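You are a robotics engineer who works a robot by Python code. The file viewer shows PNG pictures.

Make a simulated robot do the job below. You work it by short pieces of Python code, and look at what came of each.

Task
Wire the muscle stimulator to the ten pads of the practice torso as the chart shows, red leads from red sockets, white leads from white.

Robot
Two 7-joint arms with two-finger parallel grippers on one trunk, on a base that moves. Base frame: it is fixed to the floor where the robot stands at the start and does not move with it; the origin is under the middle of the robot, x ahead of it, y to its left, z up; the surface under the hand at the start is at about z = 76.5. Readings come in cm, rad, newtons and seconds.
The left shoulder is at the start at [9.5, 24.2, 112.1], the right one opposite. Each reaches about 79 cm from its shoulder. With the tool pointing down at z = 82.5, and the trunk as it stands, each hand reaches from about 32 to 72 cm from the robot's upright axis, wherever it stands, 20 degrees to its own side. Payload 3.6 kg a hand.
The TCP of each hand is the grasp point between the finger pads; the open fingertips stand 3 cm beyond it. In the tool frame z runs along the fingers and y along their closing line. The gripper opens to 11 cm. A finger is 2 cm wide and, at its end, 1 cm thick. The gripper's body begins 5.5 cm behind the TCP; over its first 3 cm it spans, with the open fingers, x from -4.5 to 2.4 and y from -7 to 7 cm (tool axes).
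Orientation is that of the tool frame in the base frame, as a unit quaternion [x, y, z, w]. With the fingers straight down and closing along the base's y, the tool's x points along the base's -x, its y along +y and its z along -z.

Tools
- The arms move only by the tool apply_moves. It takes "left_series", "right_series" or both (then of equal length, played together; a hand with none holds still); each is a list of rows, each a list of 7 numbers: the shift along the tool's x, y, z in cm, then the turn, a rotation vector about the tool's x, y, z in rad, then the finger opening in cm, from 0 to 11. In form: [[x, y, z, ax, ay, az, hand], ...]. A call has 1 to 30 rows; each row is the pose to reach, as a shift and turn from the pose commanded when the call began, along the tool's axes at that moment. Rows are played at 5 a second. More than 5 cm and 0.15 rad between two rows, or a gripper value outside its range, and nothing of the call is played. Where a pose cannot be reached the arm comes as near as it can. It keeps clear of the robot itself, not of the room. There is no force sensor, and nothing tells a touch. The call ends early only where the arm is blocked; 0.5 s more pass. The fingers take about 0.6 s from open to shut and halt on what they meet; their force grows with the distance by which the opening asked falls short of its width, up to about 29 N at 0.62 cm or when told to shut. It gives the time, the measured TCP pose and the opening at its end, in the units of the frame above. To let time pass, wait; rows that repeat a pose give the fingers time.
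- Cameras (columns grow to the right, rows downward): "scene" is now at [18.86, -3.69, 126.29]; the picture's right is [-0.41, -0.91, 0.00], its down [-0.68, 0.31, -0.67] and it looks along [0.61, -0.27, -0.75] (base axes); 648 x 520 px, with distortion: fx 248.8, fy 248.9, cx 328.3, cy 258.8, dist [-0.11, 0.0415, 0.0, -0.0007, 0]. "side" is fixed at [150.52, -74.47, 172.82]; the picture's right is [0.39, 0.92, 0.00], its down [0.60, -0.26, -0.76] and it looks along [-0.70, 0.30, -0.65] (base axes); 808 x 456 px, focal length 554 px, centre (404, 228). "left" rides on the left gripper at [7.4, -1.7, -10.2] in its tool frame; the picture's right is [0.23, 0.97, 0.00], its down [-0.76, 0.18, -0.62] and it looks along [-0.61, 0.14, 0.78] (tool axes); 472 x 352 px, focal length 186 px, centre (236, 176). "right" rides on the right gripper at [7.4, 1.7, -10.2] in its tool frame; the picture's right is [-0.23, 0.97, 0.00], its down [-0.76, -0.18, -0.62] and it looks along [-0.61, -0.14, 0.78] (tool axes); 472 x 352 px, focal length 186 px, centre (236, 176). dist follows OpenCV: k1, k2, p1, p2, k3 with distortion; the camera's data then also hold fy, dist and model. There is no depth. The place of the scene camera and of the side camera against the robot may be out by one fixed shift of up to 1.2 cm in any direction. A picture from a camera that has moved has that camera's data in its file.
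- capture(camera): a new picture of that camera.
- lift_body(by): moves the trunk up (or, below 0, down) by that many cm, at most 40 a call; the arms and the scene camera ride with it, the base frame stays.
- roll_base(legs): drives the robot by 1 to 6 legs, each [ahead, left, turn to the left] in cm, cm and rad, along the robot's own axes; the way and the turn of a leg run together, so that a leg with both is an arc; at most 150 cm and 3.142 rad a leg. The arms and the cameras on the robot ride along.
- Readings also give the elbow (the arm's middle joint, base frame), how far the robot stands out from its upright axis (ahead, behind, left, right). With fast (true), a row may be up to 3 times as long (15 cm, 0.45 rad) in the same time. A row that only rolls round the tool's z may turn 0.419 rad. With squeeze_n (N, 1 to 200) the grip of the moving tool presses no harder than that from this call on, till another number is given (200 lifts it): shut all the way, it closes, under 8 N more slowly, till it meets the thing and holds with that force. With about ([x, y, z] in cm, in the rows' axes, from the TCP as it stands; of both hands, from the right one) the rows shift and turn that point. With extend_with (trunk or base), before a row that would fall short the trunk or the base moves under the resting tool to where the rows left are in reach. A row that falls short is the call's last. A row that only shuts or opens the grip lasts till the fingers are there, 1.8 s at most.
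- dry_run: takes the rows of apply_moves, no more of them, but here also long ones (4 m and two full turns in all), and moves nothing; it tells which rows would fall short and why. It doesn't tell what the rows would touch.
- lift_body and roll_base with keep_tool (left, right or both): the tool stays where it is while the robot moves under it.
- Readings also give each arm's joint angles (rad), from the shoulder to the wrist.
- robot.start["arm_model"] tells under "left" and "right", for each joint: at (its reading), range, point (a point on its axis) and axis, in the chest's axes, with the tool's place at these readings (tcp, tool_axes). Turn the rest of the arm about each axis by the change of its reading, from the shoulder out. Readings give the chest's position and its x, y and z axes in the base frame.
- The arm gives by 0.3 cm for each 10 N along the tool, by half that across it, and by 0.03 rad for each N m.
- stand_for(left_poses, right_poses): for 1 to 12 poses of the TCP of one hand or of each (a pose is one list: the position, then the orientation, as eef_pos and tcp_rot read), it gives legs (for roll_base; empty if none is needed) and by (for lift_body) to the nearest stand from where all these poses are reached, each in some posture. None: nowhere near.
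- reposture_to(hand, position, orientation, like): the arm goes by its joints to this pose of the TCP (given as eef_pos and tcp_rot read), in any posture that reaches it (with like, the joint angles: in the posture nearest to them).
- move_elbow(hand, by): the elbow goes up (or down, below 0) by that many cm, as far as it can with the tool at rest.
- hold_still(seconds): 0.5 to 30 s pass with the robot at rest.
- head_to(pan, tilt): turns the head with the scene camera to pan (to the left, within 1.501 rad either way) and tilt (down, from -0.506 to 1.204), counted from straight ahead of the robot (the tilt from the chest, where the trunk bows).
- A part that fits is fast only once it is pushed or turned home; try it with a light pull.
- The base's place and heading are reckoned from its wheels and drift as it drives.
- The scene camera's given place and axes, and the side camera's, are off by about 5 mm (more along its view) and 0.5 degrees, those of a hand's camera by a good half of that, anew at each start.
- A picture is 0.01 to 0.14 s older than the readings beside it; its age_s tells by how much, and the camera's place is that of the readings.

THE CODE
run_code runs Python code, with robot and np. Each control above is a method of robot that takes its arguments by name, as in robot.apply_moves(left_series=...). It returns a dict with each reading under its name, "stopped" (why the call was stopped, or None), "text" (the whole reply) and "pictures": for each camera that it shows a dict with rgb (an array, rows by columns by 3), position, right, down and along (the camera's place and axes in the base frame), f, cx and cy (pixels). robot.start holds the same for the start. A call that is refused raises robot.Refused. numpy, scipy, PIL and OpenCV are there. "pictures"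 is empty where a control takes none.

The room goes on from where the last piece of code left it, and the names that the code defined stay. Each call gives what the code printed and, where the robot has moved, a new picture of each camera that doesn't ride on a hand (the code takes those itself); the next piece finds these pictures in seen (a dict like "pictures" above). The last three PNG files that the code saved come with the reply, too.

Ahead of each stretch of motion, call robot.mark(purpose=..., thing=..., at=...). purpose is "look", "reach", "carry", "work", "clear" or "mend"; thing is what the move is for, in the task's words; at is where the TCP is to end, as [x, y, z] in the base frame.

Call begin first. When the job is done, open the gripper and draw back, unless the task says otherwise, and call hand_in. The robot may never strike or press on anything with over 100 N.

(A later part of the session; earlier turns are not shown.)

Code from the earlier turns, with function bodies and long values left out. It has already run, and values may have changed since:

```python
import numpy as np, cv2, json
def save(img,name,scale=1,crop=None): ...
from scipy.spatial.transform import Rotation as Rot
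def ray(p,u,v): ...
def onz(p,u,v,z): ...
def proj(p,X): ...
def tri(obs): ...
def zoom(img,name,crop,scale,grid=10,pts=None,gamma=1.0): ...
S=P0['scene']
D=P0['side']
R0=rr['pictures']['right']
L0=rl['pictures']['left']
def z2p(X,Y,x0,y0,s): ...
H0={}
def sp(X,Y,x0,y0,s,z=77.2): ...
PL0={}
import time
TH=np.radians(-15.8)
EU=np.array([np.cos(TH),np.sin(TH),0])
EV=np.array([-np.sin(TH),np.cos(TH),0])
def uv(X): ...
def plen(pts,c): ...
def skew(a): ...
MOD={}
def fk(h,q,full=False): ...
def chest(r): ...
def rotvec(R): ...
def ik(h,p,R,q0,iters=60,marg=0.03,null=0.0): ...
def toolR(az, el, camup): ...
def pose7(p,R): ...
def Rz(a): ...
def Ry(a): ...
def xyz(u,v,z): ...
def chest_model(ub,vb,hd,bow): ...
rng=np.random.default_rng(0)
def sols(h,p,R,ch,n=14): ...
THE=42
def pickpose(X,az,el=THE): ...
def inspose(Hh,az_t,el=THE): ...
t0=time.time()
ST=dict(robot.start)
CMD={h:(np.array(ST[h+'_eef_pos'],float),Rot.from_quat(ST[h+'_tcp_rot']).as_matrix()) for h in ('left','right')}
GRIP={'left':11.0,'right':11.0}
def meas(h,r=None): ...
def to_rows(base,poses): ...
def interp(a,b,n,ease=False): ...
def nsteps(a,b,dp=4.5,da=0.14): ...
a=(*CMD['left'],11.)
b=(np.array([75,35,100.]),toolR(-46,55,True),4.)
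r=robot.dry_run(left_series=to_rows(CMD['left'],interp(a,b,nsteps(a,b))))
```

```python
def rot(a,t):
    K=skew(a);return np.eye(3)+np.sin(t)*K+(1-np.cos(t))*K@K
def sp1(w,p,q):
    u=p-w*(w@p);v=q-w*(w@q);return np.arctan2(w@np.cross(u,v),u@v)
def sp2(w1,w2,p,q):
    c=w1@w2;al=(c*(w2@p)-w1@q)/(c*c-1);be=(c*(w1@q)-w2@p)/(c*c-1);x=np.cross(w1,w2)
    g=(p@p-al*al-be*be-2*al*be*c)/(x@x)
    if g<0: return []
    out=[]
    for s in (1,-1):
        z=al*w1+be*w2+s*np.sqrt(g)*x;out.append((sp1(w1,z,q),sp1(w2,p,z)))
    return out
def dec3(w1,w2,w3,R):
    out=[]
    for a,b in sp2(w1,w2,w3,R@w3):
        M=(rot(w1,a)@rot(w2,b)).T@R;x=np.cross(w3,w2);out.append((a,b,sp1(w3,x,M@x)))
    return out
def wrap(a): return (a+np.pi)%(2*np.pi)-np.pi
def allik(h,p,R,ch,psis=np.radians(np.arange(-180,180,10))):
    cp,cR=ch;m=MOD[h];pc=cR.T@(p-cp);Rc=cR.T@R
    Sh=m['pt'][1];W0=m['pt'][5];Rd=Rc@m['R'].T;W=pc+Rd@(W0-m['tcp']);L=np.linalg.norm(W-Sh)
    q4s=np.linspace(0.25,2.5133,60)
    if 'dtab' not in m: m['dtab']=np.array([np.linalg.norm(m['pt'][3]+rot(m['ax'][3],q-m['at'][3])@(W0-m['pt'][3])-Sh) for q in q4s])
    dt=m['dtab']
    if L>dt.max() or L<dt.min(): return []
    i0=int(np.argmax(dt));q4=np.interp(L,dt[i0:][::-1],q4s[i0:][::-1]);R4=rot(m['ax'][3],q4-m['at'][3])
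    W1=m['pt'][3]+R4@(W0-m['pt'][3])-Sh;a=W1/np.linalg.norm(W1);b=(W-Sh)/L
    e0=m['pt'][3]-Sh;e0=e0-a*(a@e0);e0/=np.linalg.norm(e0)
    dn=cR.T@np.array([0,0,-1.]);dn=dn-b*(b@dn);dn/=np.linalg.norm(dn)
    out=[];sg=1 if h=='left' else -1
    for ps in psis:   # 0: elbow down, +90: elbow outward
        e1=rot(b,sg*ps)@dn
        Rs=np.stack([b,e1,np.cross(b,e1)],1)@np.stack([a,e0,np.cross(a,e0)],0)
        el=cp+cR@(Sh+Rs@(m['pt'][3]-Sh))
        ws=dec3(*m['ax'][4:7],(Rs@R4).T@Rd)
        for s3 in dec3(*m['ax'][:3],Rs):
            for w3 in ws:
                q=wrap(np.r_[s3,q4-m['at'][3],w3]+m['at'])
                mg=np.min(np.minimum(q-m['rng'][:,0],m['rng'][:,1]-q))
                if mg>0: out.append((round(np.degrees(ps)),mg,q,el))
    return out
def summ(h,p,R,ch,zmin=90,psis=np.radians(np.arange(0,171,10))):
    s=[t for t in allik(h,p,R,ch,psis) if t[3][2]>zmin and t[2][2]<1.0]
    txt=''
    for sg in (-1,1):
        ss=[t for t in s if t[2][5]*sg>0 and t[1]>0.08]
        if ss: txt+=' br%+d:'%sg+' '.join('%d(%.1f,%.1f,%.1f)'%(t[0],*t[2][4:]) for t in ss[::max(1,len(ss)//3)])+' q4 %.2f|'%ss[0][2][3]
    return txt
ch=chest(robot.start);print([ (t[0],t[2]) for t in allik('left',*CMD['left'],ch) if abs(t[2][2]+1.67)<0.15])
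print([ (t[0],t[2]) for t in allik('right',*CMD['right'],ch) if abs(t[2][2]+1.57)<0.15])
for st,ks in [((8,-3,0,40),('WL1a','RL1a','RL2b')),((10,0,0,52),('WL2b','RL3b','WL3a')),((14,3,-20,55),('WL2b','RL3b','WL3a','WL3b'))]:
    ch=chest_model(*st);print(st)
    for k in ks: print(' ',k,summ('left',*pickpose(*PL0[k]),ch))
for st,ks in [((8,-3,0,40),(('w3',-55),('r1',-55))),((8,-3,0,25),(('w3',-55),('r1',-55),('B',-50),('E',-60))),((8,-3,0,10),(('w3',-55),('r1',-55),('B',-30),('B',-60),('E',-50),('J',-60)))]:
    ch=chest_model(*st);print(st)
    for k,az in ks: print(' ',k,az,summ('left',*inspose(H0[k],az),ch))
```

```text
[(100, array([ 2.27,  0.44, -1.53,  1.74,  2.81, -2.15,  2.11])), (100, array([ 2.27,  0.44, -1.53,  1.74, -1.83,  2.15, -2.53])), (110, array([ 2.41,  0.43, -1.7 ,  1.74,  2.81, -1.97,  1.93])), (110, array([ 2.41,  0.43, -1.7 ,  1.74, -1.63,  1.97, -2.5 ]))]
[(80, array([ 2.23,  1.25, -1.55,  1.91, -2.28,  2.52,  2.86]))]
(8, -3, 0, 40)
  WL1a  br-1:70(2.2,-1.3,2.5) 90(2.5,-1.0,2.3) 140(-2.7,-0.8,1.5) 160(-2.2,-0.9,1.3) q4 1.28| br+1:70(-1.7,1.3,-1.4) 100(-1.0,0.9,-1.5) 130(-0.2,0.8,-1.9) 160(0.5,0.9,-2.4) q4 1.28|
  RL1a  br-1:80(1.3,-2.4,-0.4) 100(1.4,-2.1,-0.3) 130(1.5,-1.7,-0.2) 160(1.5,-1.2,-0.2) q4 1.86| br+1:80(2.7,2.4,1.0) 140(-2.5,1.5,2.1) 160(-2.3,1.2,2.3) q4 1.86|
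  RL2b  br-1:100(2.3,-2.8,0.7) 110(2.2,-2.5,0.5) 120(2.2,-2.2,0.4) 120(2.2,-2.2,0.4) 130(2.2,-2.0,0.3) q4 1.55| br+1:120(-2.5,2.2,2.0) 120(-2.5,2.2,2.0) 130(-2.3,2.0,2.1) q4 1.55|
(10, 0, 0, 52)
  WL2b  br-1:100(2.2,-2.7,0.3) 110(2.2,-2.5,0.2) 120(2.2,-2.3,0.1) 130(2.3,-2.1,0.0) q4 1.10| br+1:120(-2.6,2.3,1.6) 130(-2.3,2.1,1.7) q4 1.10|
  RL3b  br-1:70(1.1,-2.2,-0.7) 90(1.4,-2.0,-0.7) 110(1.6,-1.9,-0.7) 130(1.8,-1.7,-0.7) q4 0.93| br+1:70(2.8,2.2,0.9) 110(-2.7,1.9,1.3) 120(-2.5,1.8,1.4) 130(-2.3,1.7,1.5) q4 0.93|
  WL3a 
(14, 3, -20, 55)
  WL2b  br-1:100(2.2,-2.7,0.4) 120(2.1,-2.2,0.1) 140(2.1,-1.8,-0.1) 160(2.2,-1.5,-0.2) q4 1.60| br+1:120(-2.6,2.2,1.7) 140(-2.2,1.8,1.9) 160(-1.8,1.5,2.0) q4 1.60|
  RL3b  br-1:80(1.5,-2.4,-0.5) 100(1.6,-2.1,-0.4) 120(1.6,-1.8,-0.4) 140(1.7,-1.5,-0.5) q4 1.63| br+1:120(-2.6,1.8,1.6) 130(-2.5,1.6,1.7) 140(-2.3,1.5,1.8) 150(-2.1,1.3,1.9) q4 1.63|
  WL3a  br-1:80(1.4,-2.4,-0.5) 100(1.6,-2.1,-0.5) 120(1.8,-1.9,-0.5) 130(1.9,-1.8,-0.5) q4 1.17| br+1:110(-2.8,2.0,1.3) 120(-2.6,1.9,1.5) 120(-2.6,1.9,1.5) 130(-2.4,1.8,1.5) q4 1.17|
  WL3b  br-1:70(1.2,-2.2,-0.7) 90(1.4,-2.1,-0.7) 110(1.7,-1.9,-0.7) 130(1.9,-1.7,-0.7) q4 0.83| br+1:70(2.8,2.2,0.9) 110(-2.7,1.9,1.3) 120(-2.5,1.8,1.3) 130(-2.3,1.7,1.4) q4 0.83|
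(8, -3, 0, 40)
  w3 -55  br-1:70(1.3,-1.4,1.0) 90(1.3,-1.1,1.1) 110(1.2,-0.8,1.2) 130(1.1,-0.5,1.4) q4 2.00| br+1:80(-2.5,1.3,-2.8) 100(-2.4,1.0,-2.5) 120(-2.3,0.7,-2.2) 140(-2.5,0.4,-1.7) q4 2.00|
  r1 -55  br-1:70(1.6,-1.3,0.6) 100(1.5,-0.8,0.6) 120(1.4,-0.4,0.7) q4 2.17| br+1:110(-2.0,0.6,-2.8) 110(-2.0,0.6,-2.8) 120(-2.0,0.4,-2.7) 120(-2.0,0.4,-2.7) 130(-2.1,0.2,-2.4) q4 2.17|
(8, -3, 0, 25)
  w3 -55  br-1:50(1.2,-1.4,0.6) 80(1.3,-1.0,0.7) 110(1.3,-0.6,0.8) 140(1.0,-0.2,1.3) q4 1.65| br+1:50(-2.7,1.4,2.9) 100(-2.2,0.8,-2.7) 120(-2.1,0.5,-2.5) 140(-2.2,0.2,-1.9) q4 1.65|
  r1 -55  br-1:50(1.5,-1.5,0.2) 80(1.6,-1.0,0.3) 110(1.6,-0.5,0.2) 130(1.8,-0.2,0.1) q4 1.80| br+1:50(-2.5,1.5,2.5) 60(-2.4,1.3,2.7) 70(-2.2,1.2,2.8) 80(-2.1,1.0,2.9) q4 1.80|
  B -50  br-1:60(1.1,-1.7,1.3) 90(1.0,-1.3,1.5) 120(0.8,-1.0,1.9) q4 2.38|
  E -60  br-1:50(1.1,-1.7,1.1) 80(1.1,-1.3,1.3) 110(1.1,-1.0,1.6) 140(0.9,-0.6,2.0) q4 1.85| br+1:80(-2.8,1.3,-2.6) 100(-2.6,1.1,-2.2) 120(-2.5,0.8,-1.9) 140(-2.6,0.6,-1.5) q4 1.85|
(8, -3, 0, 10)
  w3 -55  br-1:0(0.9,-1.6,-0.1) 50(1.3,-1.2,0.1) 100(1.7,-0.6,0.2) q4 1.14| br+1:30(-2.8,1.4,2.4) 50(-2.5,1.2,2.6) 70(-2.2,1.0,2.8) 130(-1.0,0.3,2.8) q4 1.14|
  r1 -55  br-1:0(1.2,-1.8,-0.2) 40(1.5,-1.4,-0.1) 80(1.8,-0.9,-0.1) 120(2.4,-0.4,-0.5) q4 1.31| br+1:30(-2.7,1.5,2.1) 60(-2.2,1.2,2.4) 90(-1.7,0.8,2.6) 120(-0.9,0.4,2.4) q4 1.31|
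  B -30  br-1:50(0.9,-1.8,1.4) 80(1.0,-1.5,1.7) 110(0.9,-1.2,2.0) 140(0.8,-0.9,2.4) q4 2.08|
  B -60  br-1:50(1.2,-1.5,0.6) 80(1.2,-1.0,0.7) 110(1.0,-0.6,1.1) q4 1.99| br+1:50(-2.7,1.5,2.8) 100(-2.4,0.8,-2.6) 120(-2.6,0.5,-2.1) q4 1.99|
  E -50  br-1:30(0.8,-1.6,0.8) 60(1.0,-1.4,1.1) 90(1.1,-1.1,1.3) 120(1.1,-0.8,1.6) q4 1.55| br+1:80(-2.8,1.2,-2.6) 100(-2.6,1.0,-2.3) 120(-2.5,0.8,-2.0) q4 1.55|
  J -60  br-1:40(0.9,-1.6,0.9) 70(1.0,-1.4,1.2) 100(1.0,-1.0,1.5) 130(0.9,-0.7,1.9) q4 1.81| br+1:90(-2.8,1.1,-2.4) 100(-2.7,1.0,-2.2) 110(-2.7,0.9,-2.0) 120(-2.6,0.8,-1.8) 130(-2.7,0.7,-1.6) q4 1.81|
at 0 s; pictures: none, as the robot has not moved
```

```python
def best(h,p,R,ch,zmin=93,psi0=100,br=-1,psis=np.radians(np.arange(50,151,10))):
    s=[t for t in allik(h,p,R,ch,psis) if t[3][2]>zmin and t[2][2]<0.6 and t[2][5]*br>0]
    if not s: return None
    def sc(t): return min(t[1],0.5)+min(t[2][3]-0.5,0.5)*0.7-0.002*abs(t[0]-psi0)
    return max(s,key=sc)
def q_of(t): return -1 if t is None else min(t[1],t[2][3]-0.5,0.6)
for ub,vb,hd in [(4,0,0),(8,-3,0),(6,0,0),(4,0,-10),(2,0,0),(6,-5,10),(4,-4,0)]:
    print('stand',ub,vb,hd)
    for bow in (12,22,30,38,46):
        ch=chest_model(ub,vb,hd,bow)
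        a=[q_of(best('left',*pickpose(*PL0[k]),ch)) for k in ('WL1a','WL1b','RL1a','RL1b','RL2a','RL2b','WL2a','WL2b')]
        b=[q_of(best('left',*inspose(H0[k],az),ch)) for k,az in (('w3',-55),('r1',-55),('B',-50),('A',-50),('E',-50),('J',-60))]
        print('  ',bow,np.array(a),np.array(b))
```

```text
stand 4 0 0
   12 [-1.   -1.    0.6   0.39 -1.   -1.   -1.   -1.  ] [0.33 0.6  0.6  0.52 0.23 0.28]
   22 [-0.07 -1.    0.6   0.6   0.28 -1.   -1.   -1.  ] [0.57 0.6  0.39 0.28 0.25 0.25]
   30 [ 0.45 -0.04  0.6   0.6   0.48  0.43 -1.   -1.  ] [0.6  0.6  0.22 0.1  0.23 0.19]
   38 [ 0.58  0.42  0.6   0.6   0.36  0.42 -1.   -1.  ] [ 0.6   0.56  0.09 -1.    0.18  0.11]
   46 [ 0.49  0.5   0.54  0.52  0.27  0.28  0.06 -1.  ] [ 0.6   0.39 -1.   -1.    0.14  0.05]
stand 8 -3 0
   12 [-1.   -1.    0.6   0.48 -1.   -1.   -1.   -1.  ] [0.6  0.6  0.42 0.34 0.34 0.38]
   22 [ 0.09 -1.    0.6   0.6   0.59  0.28 -1.   -1.  ] [0.6  0.6  0.2  0.1  0.32 0.31]
   30 [ 0.49  0.04  0.6   0.6   0.48  0.54 -1.   -1.  ] [ 0.6   0.57  0.04 -1.    0.28  0.23]
   38 [ 0.55  0.43  0.6   0.6   0.38  0.42 -0.12 -1.  ] [ 0.55  0.39 -1.   -1.    0.21  0.1 ]
   46 [0.41 0.43 0.55 0.54 0.27 0.31 0.46 0.03] [ 0.41  0.23 -1.   -1.    0.16  0.02]
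stand 6 0 0
   12 [-1.   -1.    0.6   0.52 -1.   -1.   -1.   -1.  ] [0.47 0.6  0.55 0.44 0.24 0.27]
   22 [ 0.19 -1.    0.6   0.6   0.47  0.07 -1.   -1.  ] [0.6  0.6  0.32 0.21 0.24 0.24]
   30 [ 0.56  0.19  0.6   0.6   0.46  0.52 -1.   -1.  ] [0.6  0.6  0.16 0.04 0.21 0.16]
   38 [ 0.48  0.49  0.6   0.59  0.35  0.4  -1.   -1.  ] [ 0.6   0.48  0.03 -1.    0.15  0.07]
   46 [ 0.5   0.51  0.5   0.54  0.24  0.27  0.33 -1.  ] [ 0.55  0.32 -1.   -1.    0.11  0.01]
stand 4 0 -10
   12 [-1.   -1.    0.6   0.54 -1.   -1.   -1.   -1.  ] [0.6  0.6  0.44 0.34 0.48 0.49]
   22 [ 0.08 -1.    0.6   0.6   0.59  0.27 -1.   -1.  ] [0.6  0.6  0.2  0.1  0.5  0.46]
   30 [ 0.43 -0.12  0.6   0.6   0.49  0.56 -1.   -1.  ] [ 0.6   0.58  0.03 -1.    0.48  0.38]
   38 [ 0.5   0.3   0.5   0.6   0.4   0.45 -1.   -1.  ] [ 0.53  0.39 -1.   -1.    0.43  0.29]
   46 [ 0.42  0.37  0.46  0.49  0.51  0.39  0.4  -0.18] [ 0.38  0.24 -1.   -1.    0.35  0.22]
stand 2 0 0
   12 [-1.   -1.    0.55  0.23 -1.   -1.   -1.   -1.  ] [0.1  0.46 0.6  0.6  0.22 0.29]
   22 [-1.   -1.    0.6   0.6  -0.01 -1.   -1.   -1.  ] [0.53 0.6  0.45 0.35 0.25 0.26]
   30 [ 0.31 -1.    0.6   0.6   0.5   0.23 -1.   -1.  ] [0.6  0.6  0.28 0.17 0.24 0.22]
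   38 [ 0.58  0.29  0.6   0.6   0.38  0.44 -1.   -1.  ] [0.6  0.6  0.14 0.02 0.2  0.15]
   46 [ 0.47  0.48  0.54  0.6   0.29  0.33 -1.   -1.  ] [ 0.6   0.48  0.04 -1.    0.17  0.09]
stand 6 -5 10
   12 [-1.   -1.    0.33 -1.   -1.   -1.   -1.   -1.  ] [0.23 0.44 0.6  0.57 0.17 0.26]
   22 [-1.   -1.    0.6   0.54 -1.   -1.   -1.   -1.  ] [0.43 0.6  0.42 0.33 0.16 0.2 ]
   30 [ 0.1  -1.    0.6   0.6   0.51  0.14 -1.   -1.  ] [0.5  0.6  0.26 0.16 0.13 0.11]
   38 [ 0.53  0.12  0.6   0.6   0.4   0.47 -1.   -1.  ] [0.54 0.6  0.13 0.01 0.07 0.02]
   46 [ 0.51  0.45  0.6   0.6   0.35  0.37 -1.   -1.  ] [ 0.56  0.51  0.04 -1.    0.02 -1.  ]
stand 4 -4 0
   12 [-1.   -1.    0.47  0.1  -1.   -1.   -1.   -1.  ] [0.47 0.6  0.55 0.48 0.37 0.41]
   22 [-1.   -1.    0.6   0.6   0.23 -1.   -1.   -1.  ] [0.6  0.6  0.31 0.23 0.37 0.37]
   30 [ 0.14 -1.    0.6   0.6   0.53  0.38 -1.   -1.  ] [0.6  0.6  0.14 0.05 0.35 0.31]
   38 [ 0.5   0.05  0.6   0.6   0.41  0.48 -1.   -1.  ] [ 0.6   0.55 -1.   -1.    0.3   0.22]
   46 [ 0.5   0.37  0.54  0.6   0.29  0.35 -0.1  -1.  ] [ 0.54  0.39 -1.   -1.    0.26  0.15]
at 0 s; pictures: none, as the robot has not moved
```

```python
LOG=[]
def upd(r):
    global ST
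    for k,v in r.items():
        if k not in ('pictures','text'): ST[k]=v
    if r.get('stopped'): print('STOPPED',r['stopped'],r['text'][:400])
    return r
def show(h):
    p,R=meas(h);q=np.array(ST[h+'_joint angles'])
    print(h,'t',ST['time'],'uv',uv(p),'w',ST[h+'_width'],'q',q,'elbow',uv(np.array(ST[h+'_elbow'])),'bow',round(bow(),1))
def bow(): return np.degrees(np.arcsin(-ST['chest axes'][0][2]))
STANCE=[0]
def snap(c,tag=''):
    r=robot.capture(camera=c);p=dict(r['pictures'][c]);p['cam']=c;p['tag']=tag;p['stance']=STANCE[0]
    if c in('left','right'): p['tool']=meas(c)
    p['chest']=chest(ST);p['head']=ST['head pan, tilt'];p['id']=len(LOG)
    LOG.append(p);return p
for c,p in (('scene',S),('side',D),('left',L0),('right',R0)):
    p['cam']=c;p['tag']='start';p['stance']=0;p['id']=len(LOG);p['chest']=chest(ST);p['head']=ST['head pan, tilt']
    if c in('left','right'): p['tool']=meas(c)
    LOG.append(p)
def leg_to(ub,vb,hd):
    x,y,a=ST['robot x, y, heading'];T=xyz(ub,vb,0);d=Rz(-a)@(T-np.array([x,y,0]));t=wrap(TH+np.radians(hd)-a)
    if abs(t)>1e-3:
        V=np.array([[np.sin(t),-(1-np.cos(t))],[1-np.cos(t),np.sin(t)]])/t;d=np.linalg.solve(V,d[:2])
    return [float(d[0]),float(d[1]),float(t)]
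def jpath(h,q0,q1,g0,g1,ch,lift=0.,n=60):
    cp,cR=ch;out=[]
    for s in np.linspace(0,1,n+1):
        p,R=fk(h,q0+(q1-q0)*s);out.append((cp+cR@p+np.array([0,0,lift*np.sin(np.pi*s)]),cR@R,g0+(g1-g0)*s))
    return out
def pin_ends(path,a,b):
    # remove model error so that the path starts at a and ends at b
    n=len(path)-1;dp0=a[0]-path[0][0];dp1=b[0]-path[-1][0];r0=rotvec(a[1]@path[0][1].T);r1=rotvec(b[1]@path[-1][1].T)
    return [(p+dp0*(1-i/n)+dp1*i/n,Rot.from_rotvec(r0*(1-i/n)+r1*i/n).as_matrix()@R,g) for i,(p,R,g) in enumerate(path)]
def line(a,b,n=20): return [a]+interp(a,b,n)
def smooth(path,k=4):
    # round the corners of a dense path, ends kept
    path=list(path)
    for _ in range(k):
        new=[path[0]]
        for i in range(1,len(path)-1):
            (p0,Ra,g0),(p,R,g),(p1,Rb,g1)=path[i-1:i+2]
            new.append(((p0+2*p+p1)/4,R@Rot.from_rotvec((rotvec(R.T@Ra)+rotvec(R.T@Rb))/4).as_matrix(),g))
        path=new+[path[-1]]
    return path
def resample(path,dp=4.3,da=0.135,n=None,ease=True):
    c=np.r_[0,np.cumsum([max(np.linalg.norm(b[0]-a[0])/dp,np.linalg.norm(rotvec(a[1].T@b[1]))/da,1e-6) for a,b in zip(path,path[1:])])]
    if n is None: n=max(1,int(np.ceil(c[-1]+(1.0 if ease and c[-1]>1.5 else 0))))
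    w=np.ones(n)
    if ease and n>=3: w[0]=0.6;w[-1]=0.4
    out=[]
    for s in np.cumsum(w)/w.sum()*c[-1]:
        i=min(max(np.searchsorted(c,s)-1,0),len(path)-2);f=np.clip((s-c[i])/(c[i+1]-c[i]),0,1)
        a,b=path[i],path[i+1]
        out.append((a[0]+(b[0]-a[0])*f,a[1]@Rot.from_rotvec(rotvec(a[1].T@b[1])*f).as_matrix(),float(np.clip(a[2]+(b[2]-a[2])*f,0,11))))
    return out
def dry(**paths):
    r=robot.dry_run(**{h+'_series':to_rows(meas(h),P) for h,P in paths.items()});return r['text']
def play(base=None,kw={},**paths):
    bs={h:(base or meas(h)) for h in paths};n=len(next(iter(paths.values())))
    k=int(np.ceil(n/30));cuts=[int(round(n*i/k)) for i in range(k+1)]
    for a,b in zip(cuts,cuts[1:]):
        r=upd(robot.apply_moves(**{h+'_series':to_rows(bs[h],P[a:b]) for h,P in paths.items()},**kw))
        for h,P in paths.items(): bs[h]=P[b-1][:2];CMD[h]=bs[h];GRIP[h]=P[b-1][2]
        if r.get('stopped'): break
    for h,P in paths.items():
        p,R=meas(h);e=P[-1][0]-p
        if np.linalg.norm(e)>0.25: print(h,'short by',e,'rot',rotvec(P[-1][1]@R.T))
    return r
def qnow(h): return np.array(ST[h+'_joint angles'],float)
def mark(purpose,thing,at): robot.mark(purpose=purpose,thing=thing,at=[round(float(v),1) for v in at])
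mark('reach','white lead',pickpose(*PL0['WL1a'])[0])
r=upd(robot.roll_base(legs=[leg_to(4,1,-10)]));STANCE[0]=1
print(r['text'])
```

```text
time: 2.0
left_eef_pos: [47.15, -12.87, 113.1]
left_tcp_rot: [0.224, 0.975, 0.001, 0.0]
left_width: 11.0
left_joint angles: [2.389, 0.428, -1.67, 1.737, 2.808, -2.007, 1.965]
left_elbow: [49.97, 15.51, 128.84]
right_eef_pos: [26.46, -53.03, 109.68]
right_tcp_rot: [0.224, 0.975, 0.0, 0.0]
right_width: 11.0
right_joint angles: [2.246, 1.25, -1.571, 1.906, 2.861, -2.512, 1.705]
right_elbow: [-0.08, -57.1, 117.68]
trunk travel left (down, up): [-23.8, 52.5]
robot x, y, heading: [4.26, -0.37, -0.448]
stands out: [49.7, 31.5, 40.5, 59.4]
chest position: [10.99, -3.81, 112.44]
chest axes: [[0.8797, -0.4267, -0.2096], [0.4365, 0.8997, 0.0005], [0.1884, -0.0919, 0.9778]]
head pan, tilt: [-0.426, 0.843]
at 2 s; pictures: scene, side
```

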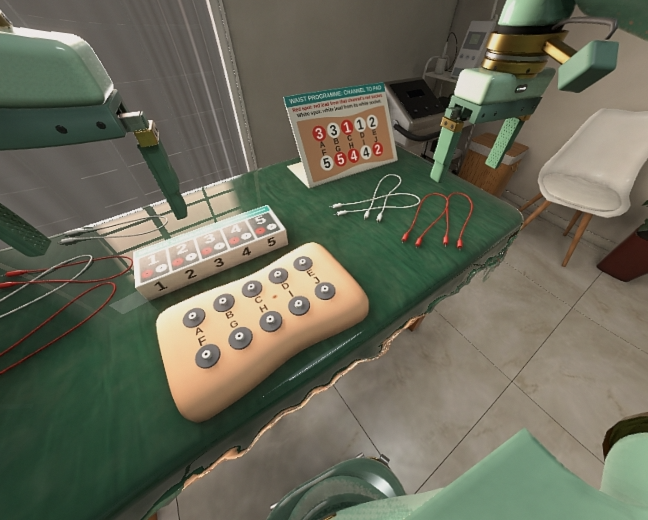

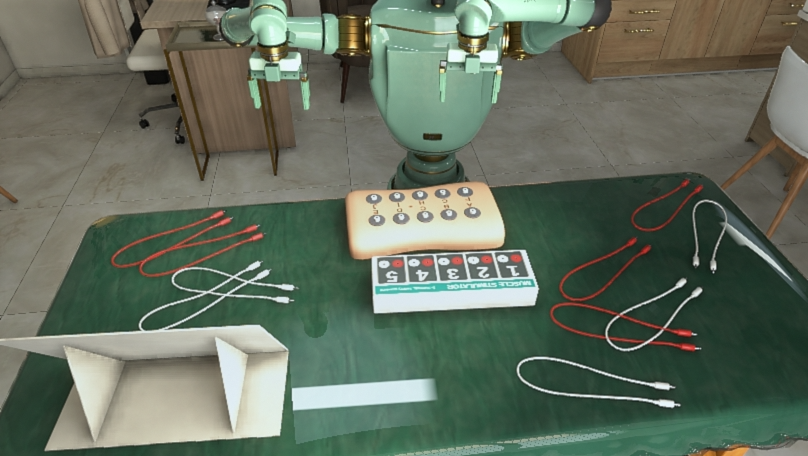

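```python
s1=snap('scene','st1');l1=snap('left','st1');r1_=snap('right','st1');d1=snap('side','st1')
zoom(s1['rgb'],'a.png',(275,75,410,195),7,0)
zoom(l1['rgb'],'b.png',(0,0,472,260),3,20,pts=proj(l1,np.array(list(H0.values()))))
```

```text
at 2 s; pictures: a.png, b.png
```

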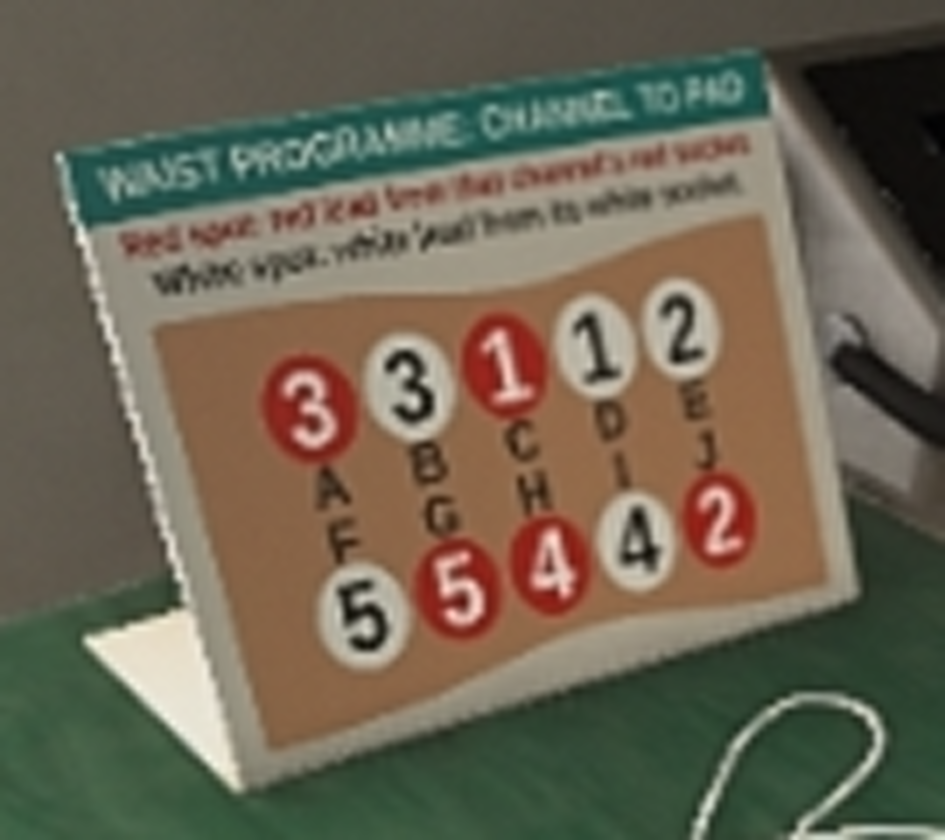

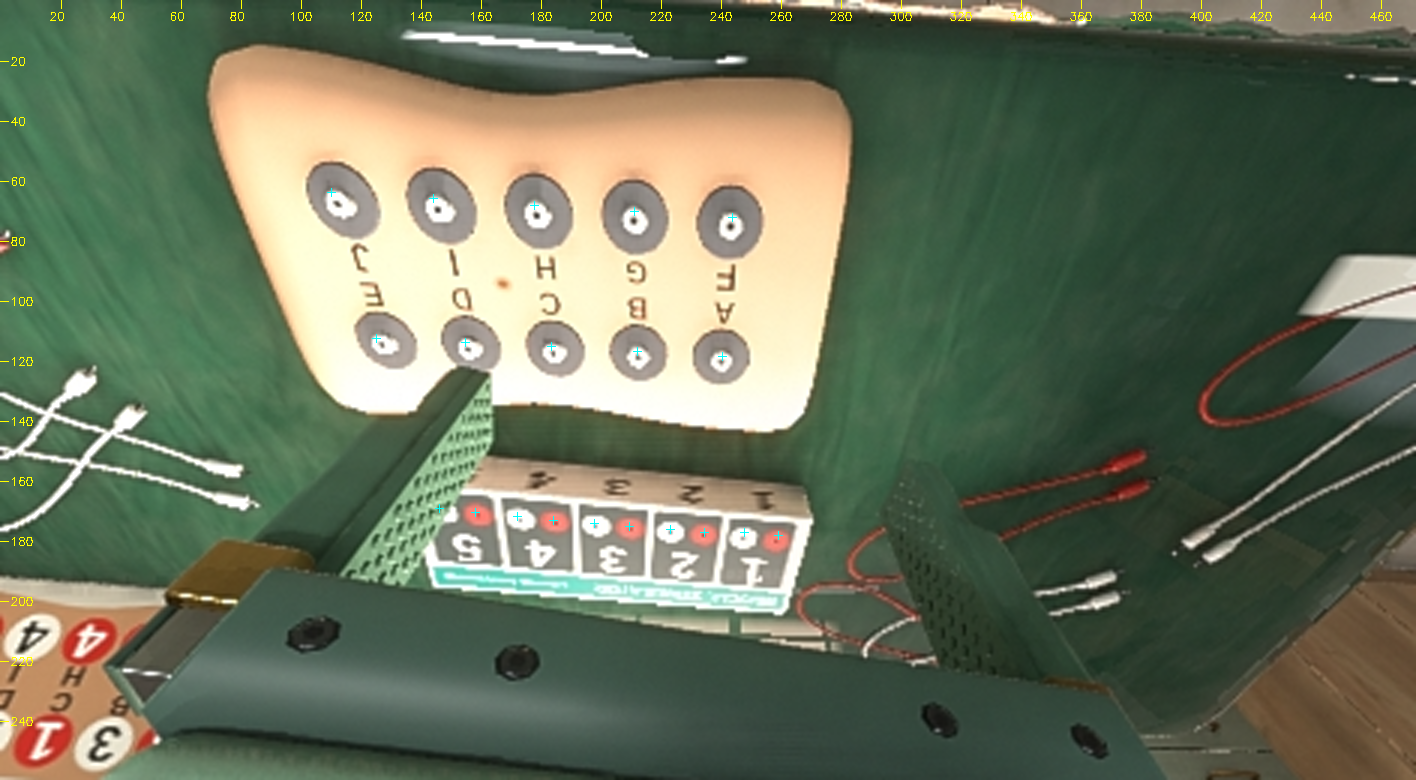

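```python
PADOF=dict(r3='A',w3='B',r1='C',w1='D',w2='E',w5='F',r5='G',r4='H',w4='I',r2='J')
r=upd(robot.lift_body(by=-6));print(r['text'])
print(bow(),uv(chest(ST)[0]))
```

```text
time: 3.3
left_eef_pos: [46.93, -12.81, 107.29]
left_tcp_rot: [0.224, 0.975, 0.001, 0.0]
left_width: 11.0
left_joint angles: [2.604, 0.431, -1.81, 1.824, 2.833, -1.836, 1.868]
left_elbow: [50.02, 15.73, 126.24]
right_eef_pos: [26.3, -52.85, 103.77]
right_tcp_rot: [0.222, 0.975, -0.001, -0.002]
right_width: 11.0
right_joint angles: [2.548, 1.3, -1.812, 1.993, 2.85, -2.423, 1.651]
right_elbow: [-0.7, -57.84, 112.74]
trunk travel left (down, up): [-17.8, 58.5]
robot x, y, heading: [4.24, -0.36, -0.446]
stands out: [49.3, 31.5, 40.9, 60.3]
chest position: [13.01, -4.72, 106.73]
chest axes: [[0.8655, -0.4193, -0.2739], [0.436, 0.9, 0.0001], [0.2465, -0.1196, 0.9617]]
head pan, tilt: [-0.426, 0.843]
15.89647207481129 [ 13.8   -1.   106.73]
at 3 s; pictures: scene, side
```

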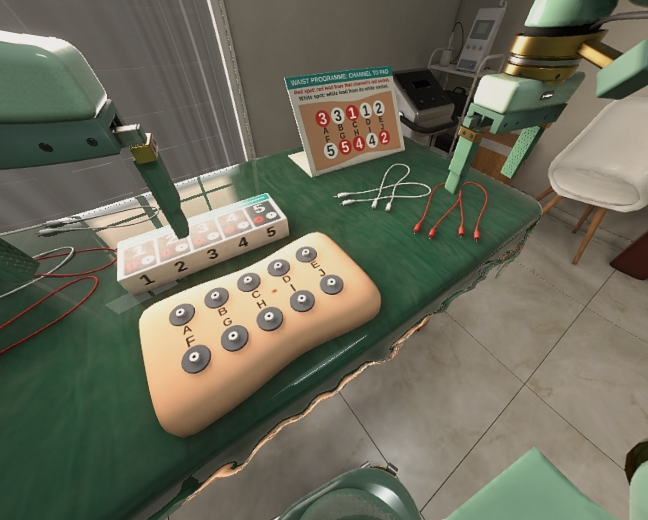

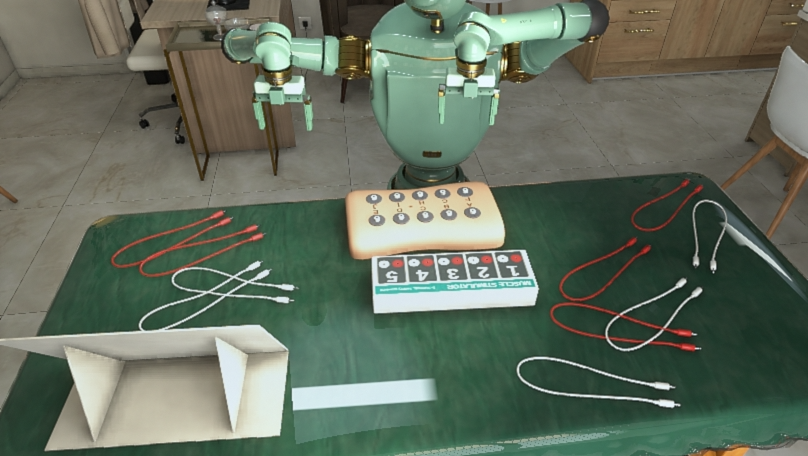

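```python
s2=snap('scene','st1b');l2=snap('left','st1b');r2_=snap('right','st1b');d2=snap('side','st1b')
def cam_in(p,ch):
    cp,cR=ch;q=dict(p);q['position']=cR.T@(np.array(p['position'])-cp)
    for k in('right','down','along'): q[k]=cR.T@np.array(p[k])
    return q
X,e=tri([(cam_in(D,D['chest']),449.6,127.6),(cam_in(d1,d1['chest']),432.7,136.7),(cam_in(d2,d2['chest']),431.5,154.5)]);print('belly window in chest axes',X,e)
X,e=tri([(cam_in(D,D['chest']),414.5,52),(cam_in(S,S['chest']),523,432)]);print('panel corner',X,e)
x,y,a=ST['robot x, y, heading']
pts=[]
for z in (50,60,70,76.5,85,95):
    for w in (-20,-15,-10,10,15,20): pts.append(np.array([x,y,0])+Rz(a)@np.array([0,w,z]))
zoom(d2['rgb'],'a.png',(330,0,540,210),5,20,pts=proj(d2,np.array(pts)))
```

```text
belly window in chest axes [ 13.87  -0.85 -26.59] [0.23, 0.14, 0.19]
panel corner [  8.38 -13.61  -0.01] [0.18, 0.18]
at 3 s; pictures: a.png
```

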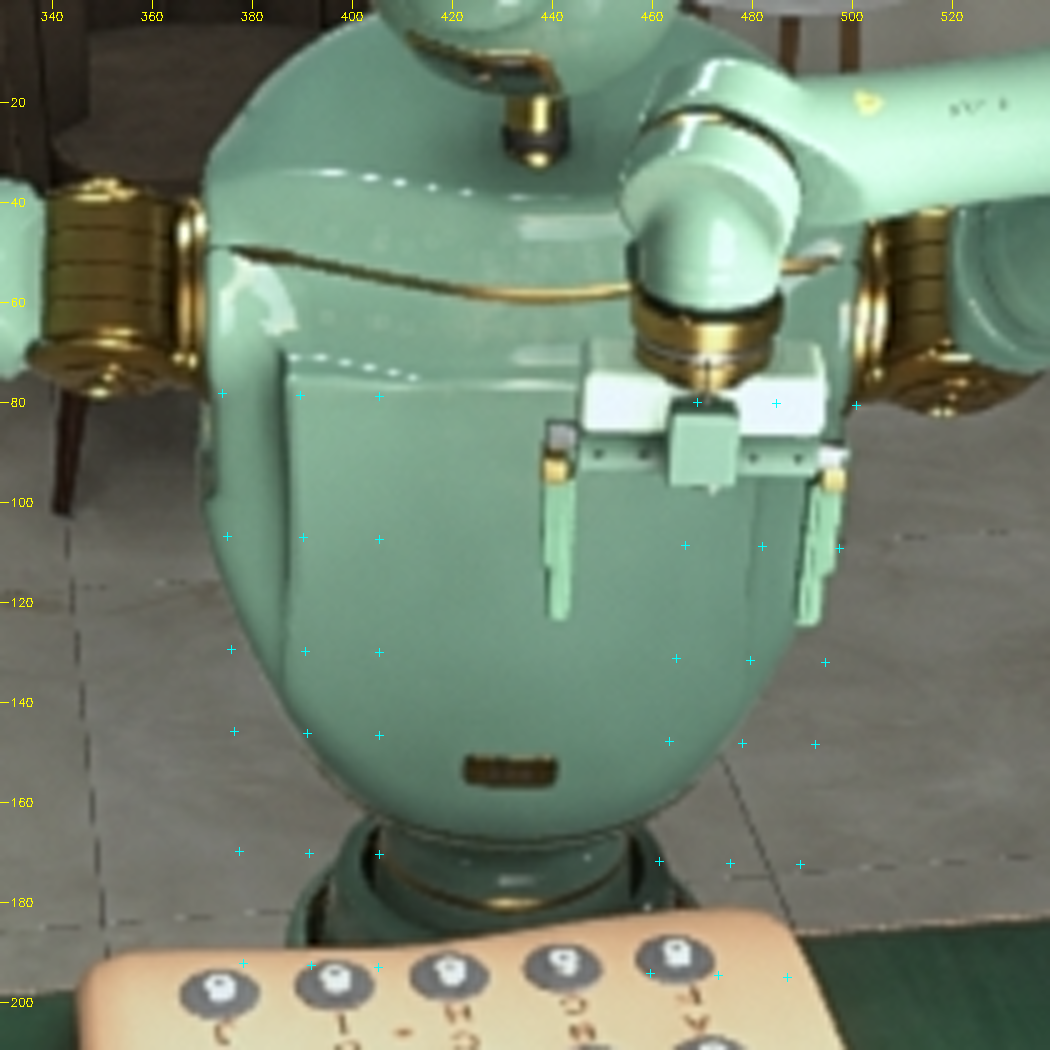

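```python
def chest_model(ub,vb,hd,drop):
    b=np.radians(12.1+0.667*drop);Rh=Rz(TH+np.radians(hd))
    return xyz(ub,vb,0)+Rh@np.array([36.0*np.sin(b),0,112.47-drop]),Rh@Ry(b)
for ub,vb,hd,dr in [(4,1,-10,6),(12,5,-10,6),(12,10,-20,6),(14,10,-20,6),(14,8,-25,6),(14,14,-25,6),(14,14,-35,6),(15,18,-40,6),(15,12,-35,9),(16,10,-40,6),(16,18,-50,6)]:
    ch=chest_model(ub,vb,hd,dr)
    a=[q_of(best('left',*pickpose(*PL0[k]),ch)) for k in ('WL1a','WL1b','RL1a','RL1b','RL2a','RL2b','WL2a','WL2b','RL3a','RL3b','WL3a')]
    b=[q_of(best('left',*inspose(H0[k],az),ch)) for k,az in (('w3',-55),('r1',-55),('B',-50),('A',-50),('B',-80),('A',-80),('C',-60),('E',-50),('J',-60))]
    print((ub,vb,hd,dr),np.array(a),np.array(b))
```

```text
(4, 1, -10, 6) [ 0.05 -1.    0.6   0.6   0.43 -0.04 -1.   -1.   -1.   -1.   -1.  ] [0.6  0.6  0.31 0.21 0.5  0.43 0.48 0.45 0.46]
(12, 5, -10, 6) [ 0.55  0.55  0.57  0.56  0.38  0.42 -1.   -1.   -1.   -1.   -1.  ] [0.6  0.59 0.16 0.01 0.28 0.17 0.35 0.27 0.23]
(12, 10, -20, 6) [ 0.6   0.51  0.47  0.5   0.36  0.38 -0.08 -1.   -1.   -1.   -1.  ] [ 0.6   0.46  0.13 -1.    0.22  0.09  0.32  0.35  0.29]
(14, 10, -20, 6) [ 0.6   0.52  0.42  0.5   0.36  0.37  0.25 -1.   -1.   -1.   -1.  ] [ 0.6   0.38  0.09 -1.    0.16  0.02  0.28  0.32  0.25]
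(14, 8, -25, 6) [ 0.53  0.46  0.43  0.48  0.38  0.4   0.37 -0.22  0.15 -1.   -1.  ] [ 0.53  0.29 -1.   -1.    0.03 -1.    0.13  0.48  0.39]
(14, 14, -25, 6) [ 0.45  0.43  0.32  0.43  0.37  0.36  0.42  0.01  0.09 -1.   -1.  ] [ 0.6   0.35  0.13 -1.    0.18  0.02  0.33  0.32  0.23]
(14, 14, -35, 6) [ 0.47  0.5   0.25  0.31  0.52  0.58  0.5   0.32  0.43 -0.13 -1.  ] [ 0.5   0.21 -1.   -1.    0.01 -1.    0.15  0.55  0.45]
(15, 18, -40, 6) [ 0.35  0.41  0.14  0.2   0.51  0.55  0.44  0.52  0.59  0.22 -1.  ] [ 0.5   0.15 -1.   -1.    0.01 -1.    0.19  0.55  0.45]
(15, 12, -35, 9) [ 0.37  0.44  0.12  0.19  0.47  0.57  0.43  0.52  0.6   0.32 -1.  ] [ 0.36  0.1  -1.   -1.   -1.   -1.    0.02  0.51  0.42]
(16, 10, -40, 6) [ 0.36  0.34  0.09  0.16  0.5   0.6   0.56  0.48  0.6   0.35 -1.  ] [ 0.26  0.07 -1.   -1.   -1.   -1.   -1.    0.38  0.29]
(16, 18, -50, 6) [ 0.15  0.21 -1.   -1.    0.42  0.56  0.6   0.56  0.6   0.49 -1.  ] [ 0.3   0.03 -1.   -1.   -1.   -1.    0.    0.51  0.44]
at 3 s; pictures: none, as the robot has not moved
```

```python
for ub,vb,hd,dr in [(4.2,0.8,-9.8,9),(4.2,0.8,-9.8,12),(4.2,0.8,-9.8,15),(8,3,-10,6),(8,5,-10,6),(8,7,-10,6),(7,8,-12,6)]:
    ch=chest_model(ub,vb,hd,dr)
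    a=[q_of(best('left',*pickpose(*PL0[k]),ch)) for k in ('WL1a','WL1b','RL1a','RL1b','RL2a','RL2b')]+[q_of(best('left',*pickpose(xyz(75,46,77.2),75),ch))]
    b=[q_of(best('left',*inspose(H0[k],az),ch)) for k,az in (('w3',-55),('r1',-55),('B',-50),('A',-50),('B',-80),('A',-80),('C',-60),('E',-50),('J',-60))]
    print((ub,vb,hd,dr),np.array(a),np.array(b))
```

```text
(4.2, 0.8, -9.8, 9) [ 0.25 -1.    0.6   0.6   0.41  0.26  0.47] [0.6  0.6  0.25 0.14 0.43 0.36 0.42 0.46 0.44]
(4.2, 0.8, -9.8, 12) [ 0.38 -1.    0.6   0.57  0.33  0.41  0.6 ] [0.6  0.6  0.2  0.1  0.38 0.31 0.37 0.47 0.44]
(4.2, 0.8, -9.8, 15) [ 0.4  -0.02  0.55  0.6   0.28  0.34  0.6 ] [0.6  0.6  0.17 0.07 0.35 0.28 0.34 0.47 0.44]
(8, 3, -10, 6) [0.52 0.12 0.56 0.55 0.43 0.48 0.6 ] [0.6  0.6  0.22 0.1  0.38 0.29 0.4  0.37 0.35]
(8, 5, -10, 6) [0.48 0.3  0.59 0.54 0.4  0.47 0.6 ] [0.6  0.6  0.27 0.13 0.42 0.31 0.46 0.31 0.28]
(8, 7, -10, 6) [0.56 0.43 0.6  0.54 0.38 0.44 0.6 ] [0.6  0.6  0.32 0.17 0.46 0.34 0.52 0.24 0.22]
(7, 8, -12, 6) [0.58 0.44 0.6  0.57 0.38 0.44 0.6 ] [0.6  0.6  0.34 0.19 0.48 0.36 0.54 0.27 0.24]
at 3 s; pictures: none, as the robot has not moved
```

```python
EL=42.
def pick_pose(C,az,el=EL,af=1.9,hh=2.15):
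    # C: barrel centre; TCP lies af behind it along the plug and hh above its axis
    R=toolR(az,el,True);a=np.array([np.cos(np.radians(az)),np.sin(np.radians(az)),0])
    return C-af*a+np.array([0,0,hh]),R
def jmove(h,goal,g1,lift=0.,q1=None,start=None,q0=None,**kw):
    ch=chest(ST);q0=qnow(h) if q0 is None else q0;start=start or (*meas(h),GRIP[h])
    if q1 is None:
        t=best(h,*goal,ch,**kw);q1=t[2];print('goal posture psi',t[0],'margin',round(t[1],2),q1,'elbow',uv(t[3]))
    return pin_ends(jpath(h,q0,q1,start[2],g1,ch,lift),start,goal)
def desc(P):
    print(len(P),'rows');print(np.array([np.r_[uv(p),np.degrees(np.arctan2(R[1,2],R[0,2])-TH),np.degrees(np.arcsin(-R[2,2])),g] for p,R,g in P[::max(1,len(P)//7)]+[P[-1]]]).round(1))
mark('reach','white lead',pick_pose(*PL0['WL1a'])[0])
upd(robot.roll_base(legs=[leg_to(7,7,-11)]));STANCE[0]=2
upd(robot.head_to(pan=0.25,tilt=0.8))
s3=snap('scene','st2');l3=snap('left','st2');r3_=snap('right','st2');d3=snap('side','st2')
print(ST['robot x, y, heading'],ST['head pan, tilt'],s3['position'],s3['along'],s3['right'])
p,R=pick_pose(*PL0['WL1a'])
goal=(p+[0,0,9]-2*R[:,2],R)
P=resample(jmove('left',goal,3.2,psi0=85));desc(P);print(dry(left=P[:30]))
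```

```text
[8.48, 4.48, -0.478] [0.25, 0.799] [ 29.74  -3.73 120.73] [ 0.68 -0.16 -0.72] [-0.22 -0.97 -0.  ]
goal posture psi 90 margin 0.41 [ 0.05  1.51  0.19  1.33  2.36 -1.    2.59] elbow [ 31.95  58.3  104.19]
25 rows
[[  51.8    5.   106.8 -126.7   85.5   10.8]
 [  53.7    3.5  106.1 -123.4   65.6    9.9]
 [  57.5    4.5  105.2 -117.4   48.6    9.1]
 [  62.4    8.1  103.1 -108.6   35.3    8.3]
 [  67.3   14.2   99.5  -97.    26.9    7.4]
 [  71.    22.9   94.7  -83.1   24.1    6.5]
 [  72.7   34.    90.2  -67.2   27.2    5.5]
 [  72.5   46.3   88.   -49.1   34.8    4.4]
 [  72.7   55.8   89.7  -30.2   42.     3.2]
 [  72.7   55.8   89.7  -30.2   42.     3.2]]
every row is in reach
at 6 s; pictures: scene, side
```

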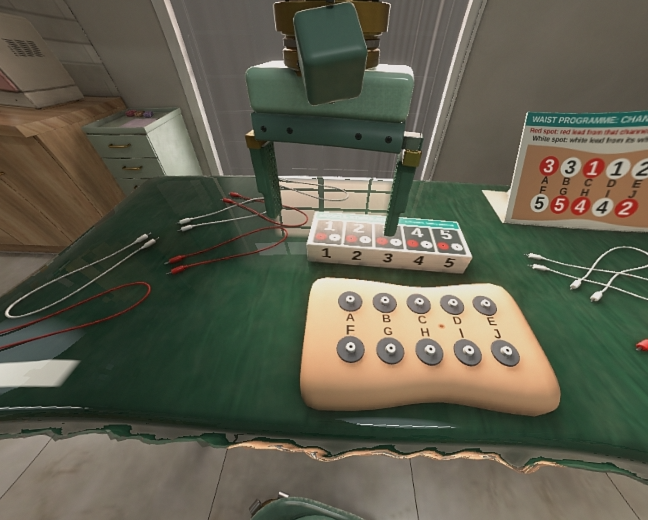

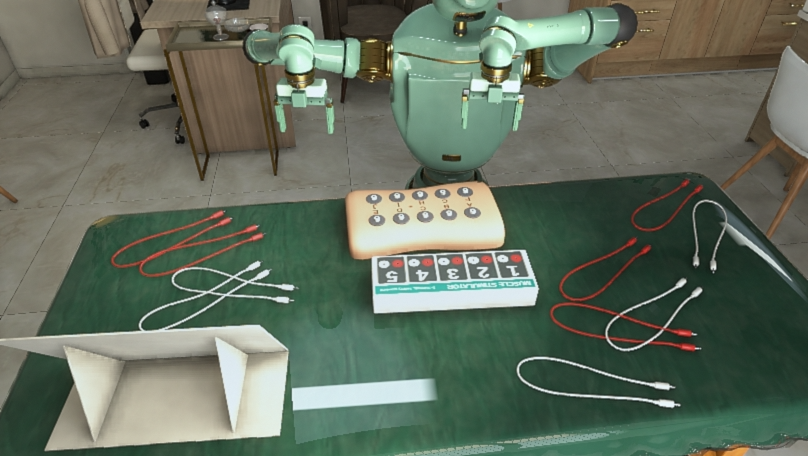

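```python
def cur(h): return (*meas(h),GRIP[h])
P=resample(line(cur('left'),(*goal,3.2),40));desc(P);t=dry(left=P[:30]);print(t)
if 'every row' in t:
    play(left=P);show('left')
    l4=snap('left','hoverWL1');s4=snap('scene','hoverWL1')
    zoom(l4['rgb'],'a.png',(0,0,472,260),3,20,pts=proj(l4,np.array([PL0[k][0] for k in PL0 if k[1]=='L'])))
```

```text
23 rows
[[  52.2    6.9  106.6 -110.5   88.    10.8]
 [  55.    13.8  104.2  -98.9   79.     9.7]
 [  57.9   20.6  101.9  -88.4   70.3    8.7]
 [  60.8   27.5   99.5  -77.8   62.2    7.6]
 [  63.7   34.3   97.1  -66.9   55.1    6.5]
 [  66.5   41.2   94.7  -55.5   49.2    5.5]
 [  69.4   48.    92.4  -43.8   44.9    4.4]
 [  72.3   54.9   90.   -31.8   42.2    3.3]
 [  72.7   55.8   89.7  -30.2   42.     3.2]]
every row is in reach
left t 11.5 uv [72.66 55.74 89.81] w 3.18 q [ 2.22  1.58 -2.05  1.32  2.45 -0.95  2.53] elbow [ 32.19  57.84 105.96] bow 16.0
at 12 s; pictures: scene, side, a.png
```

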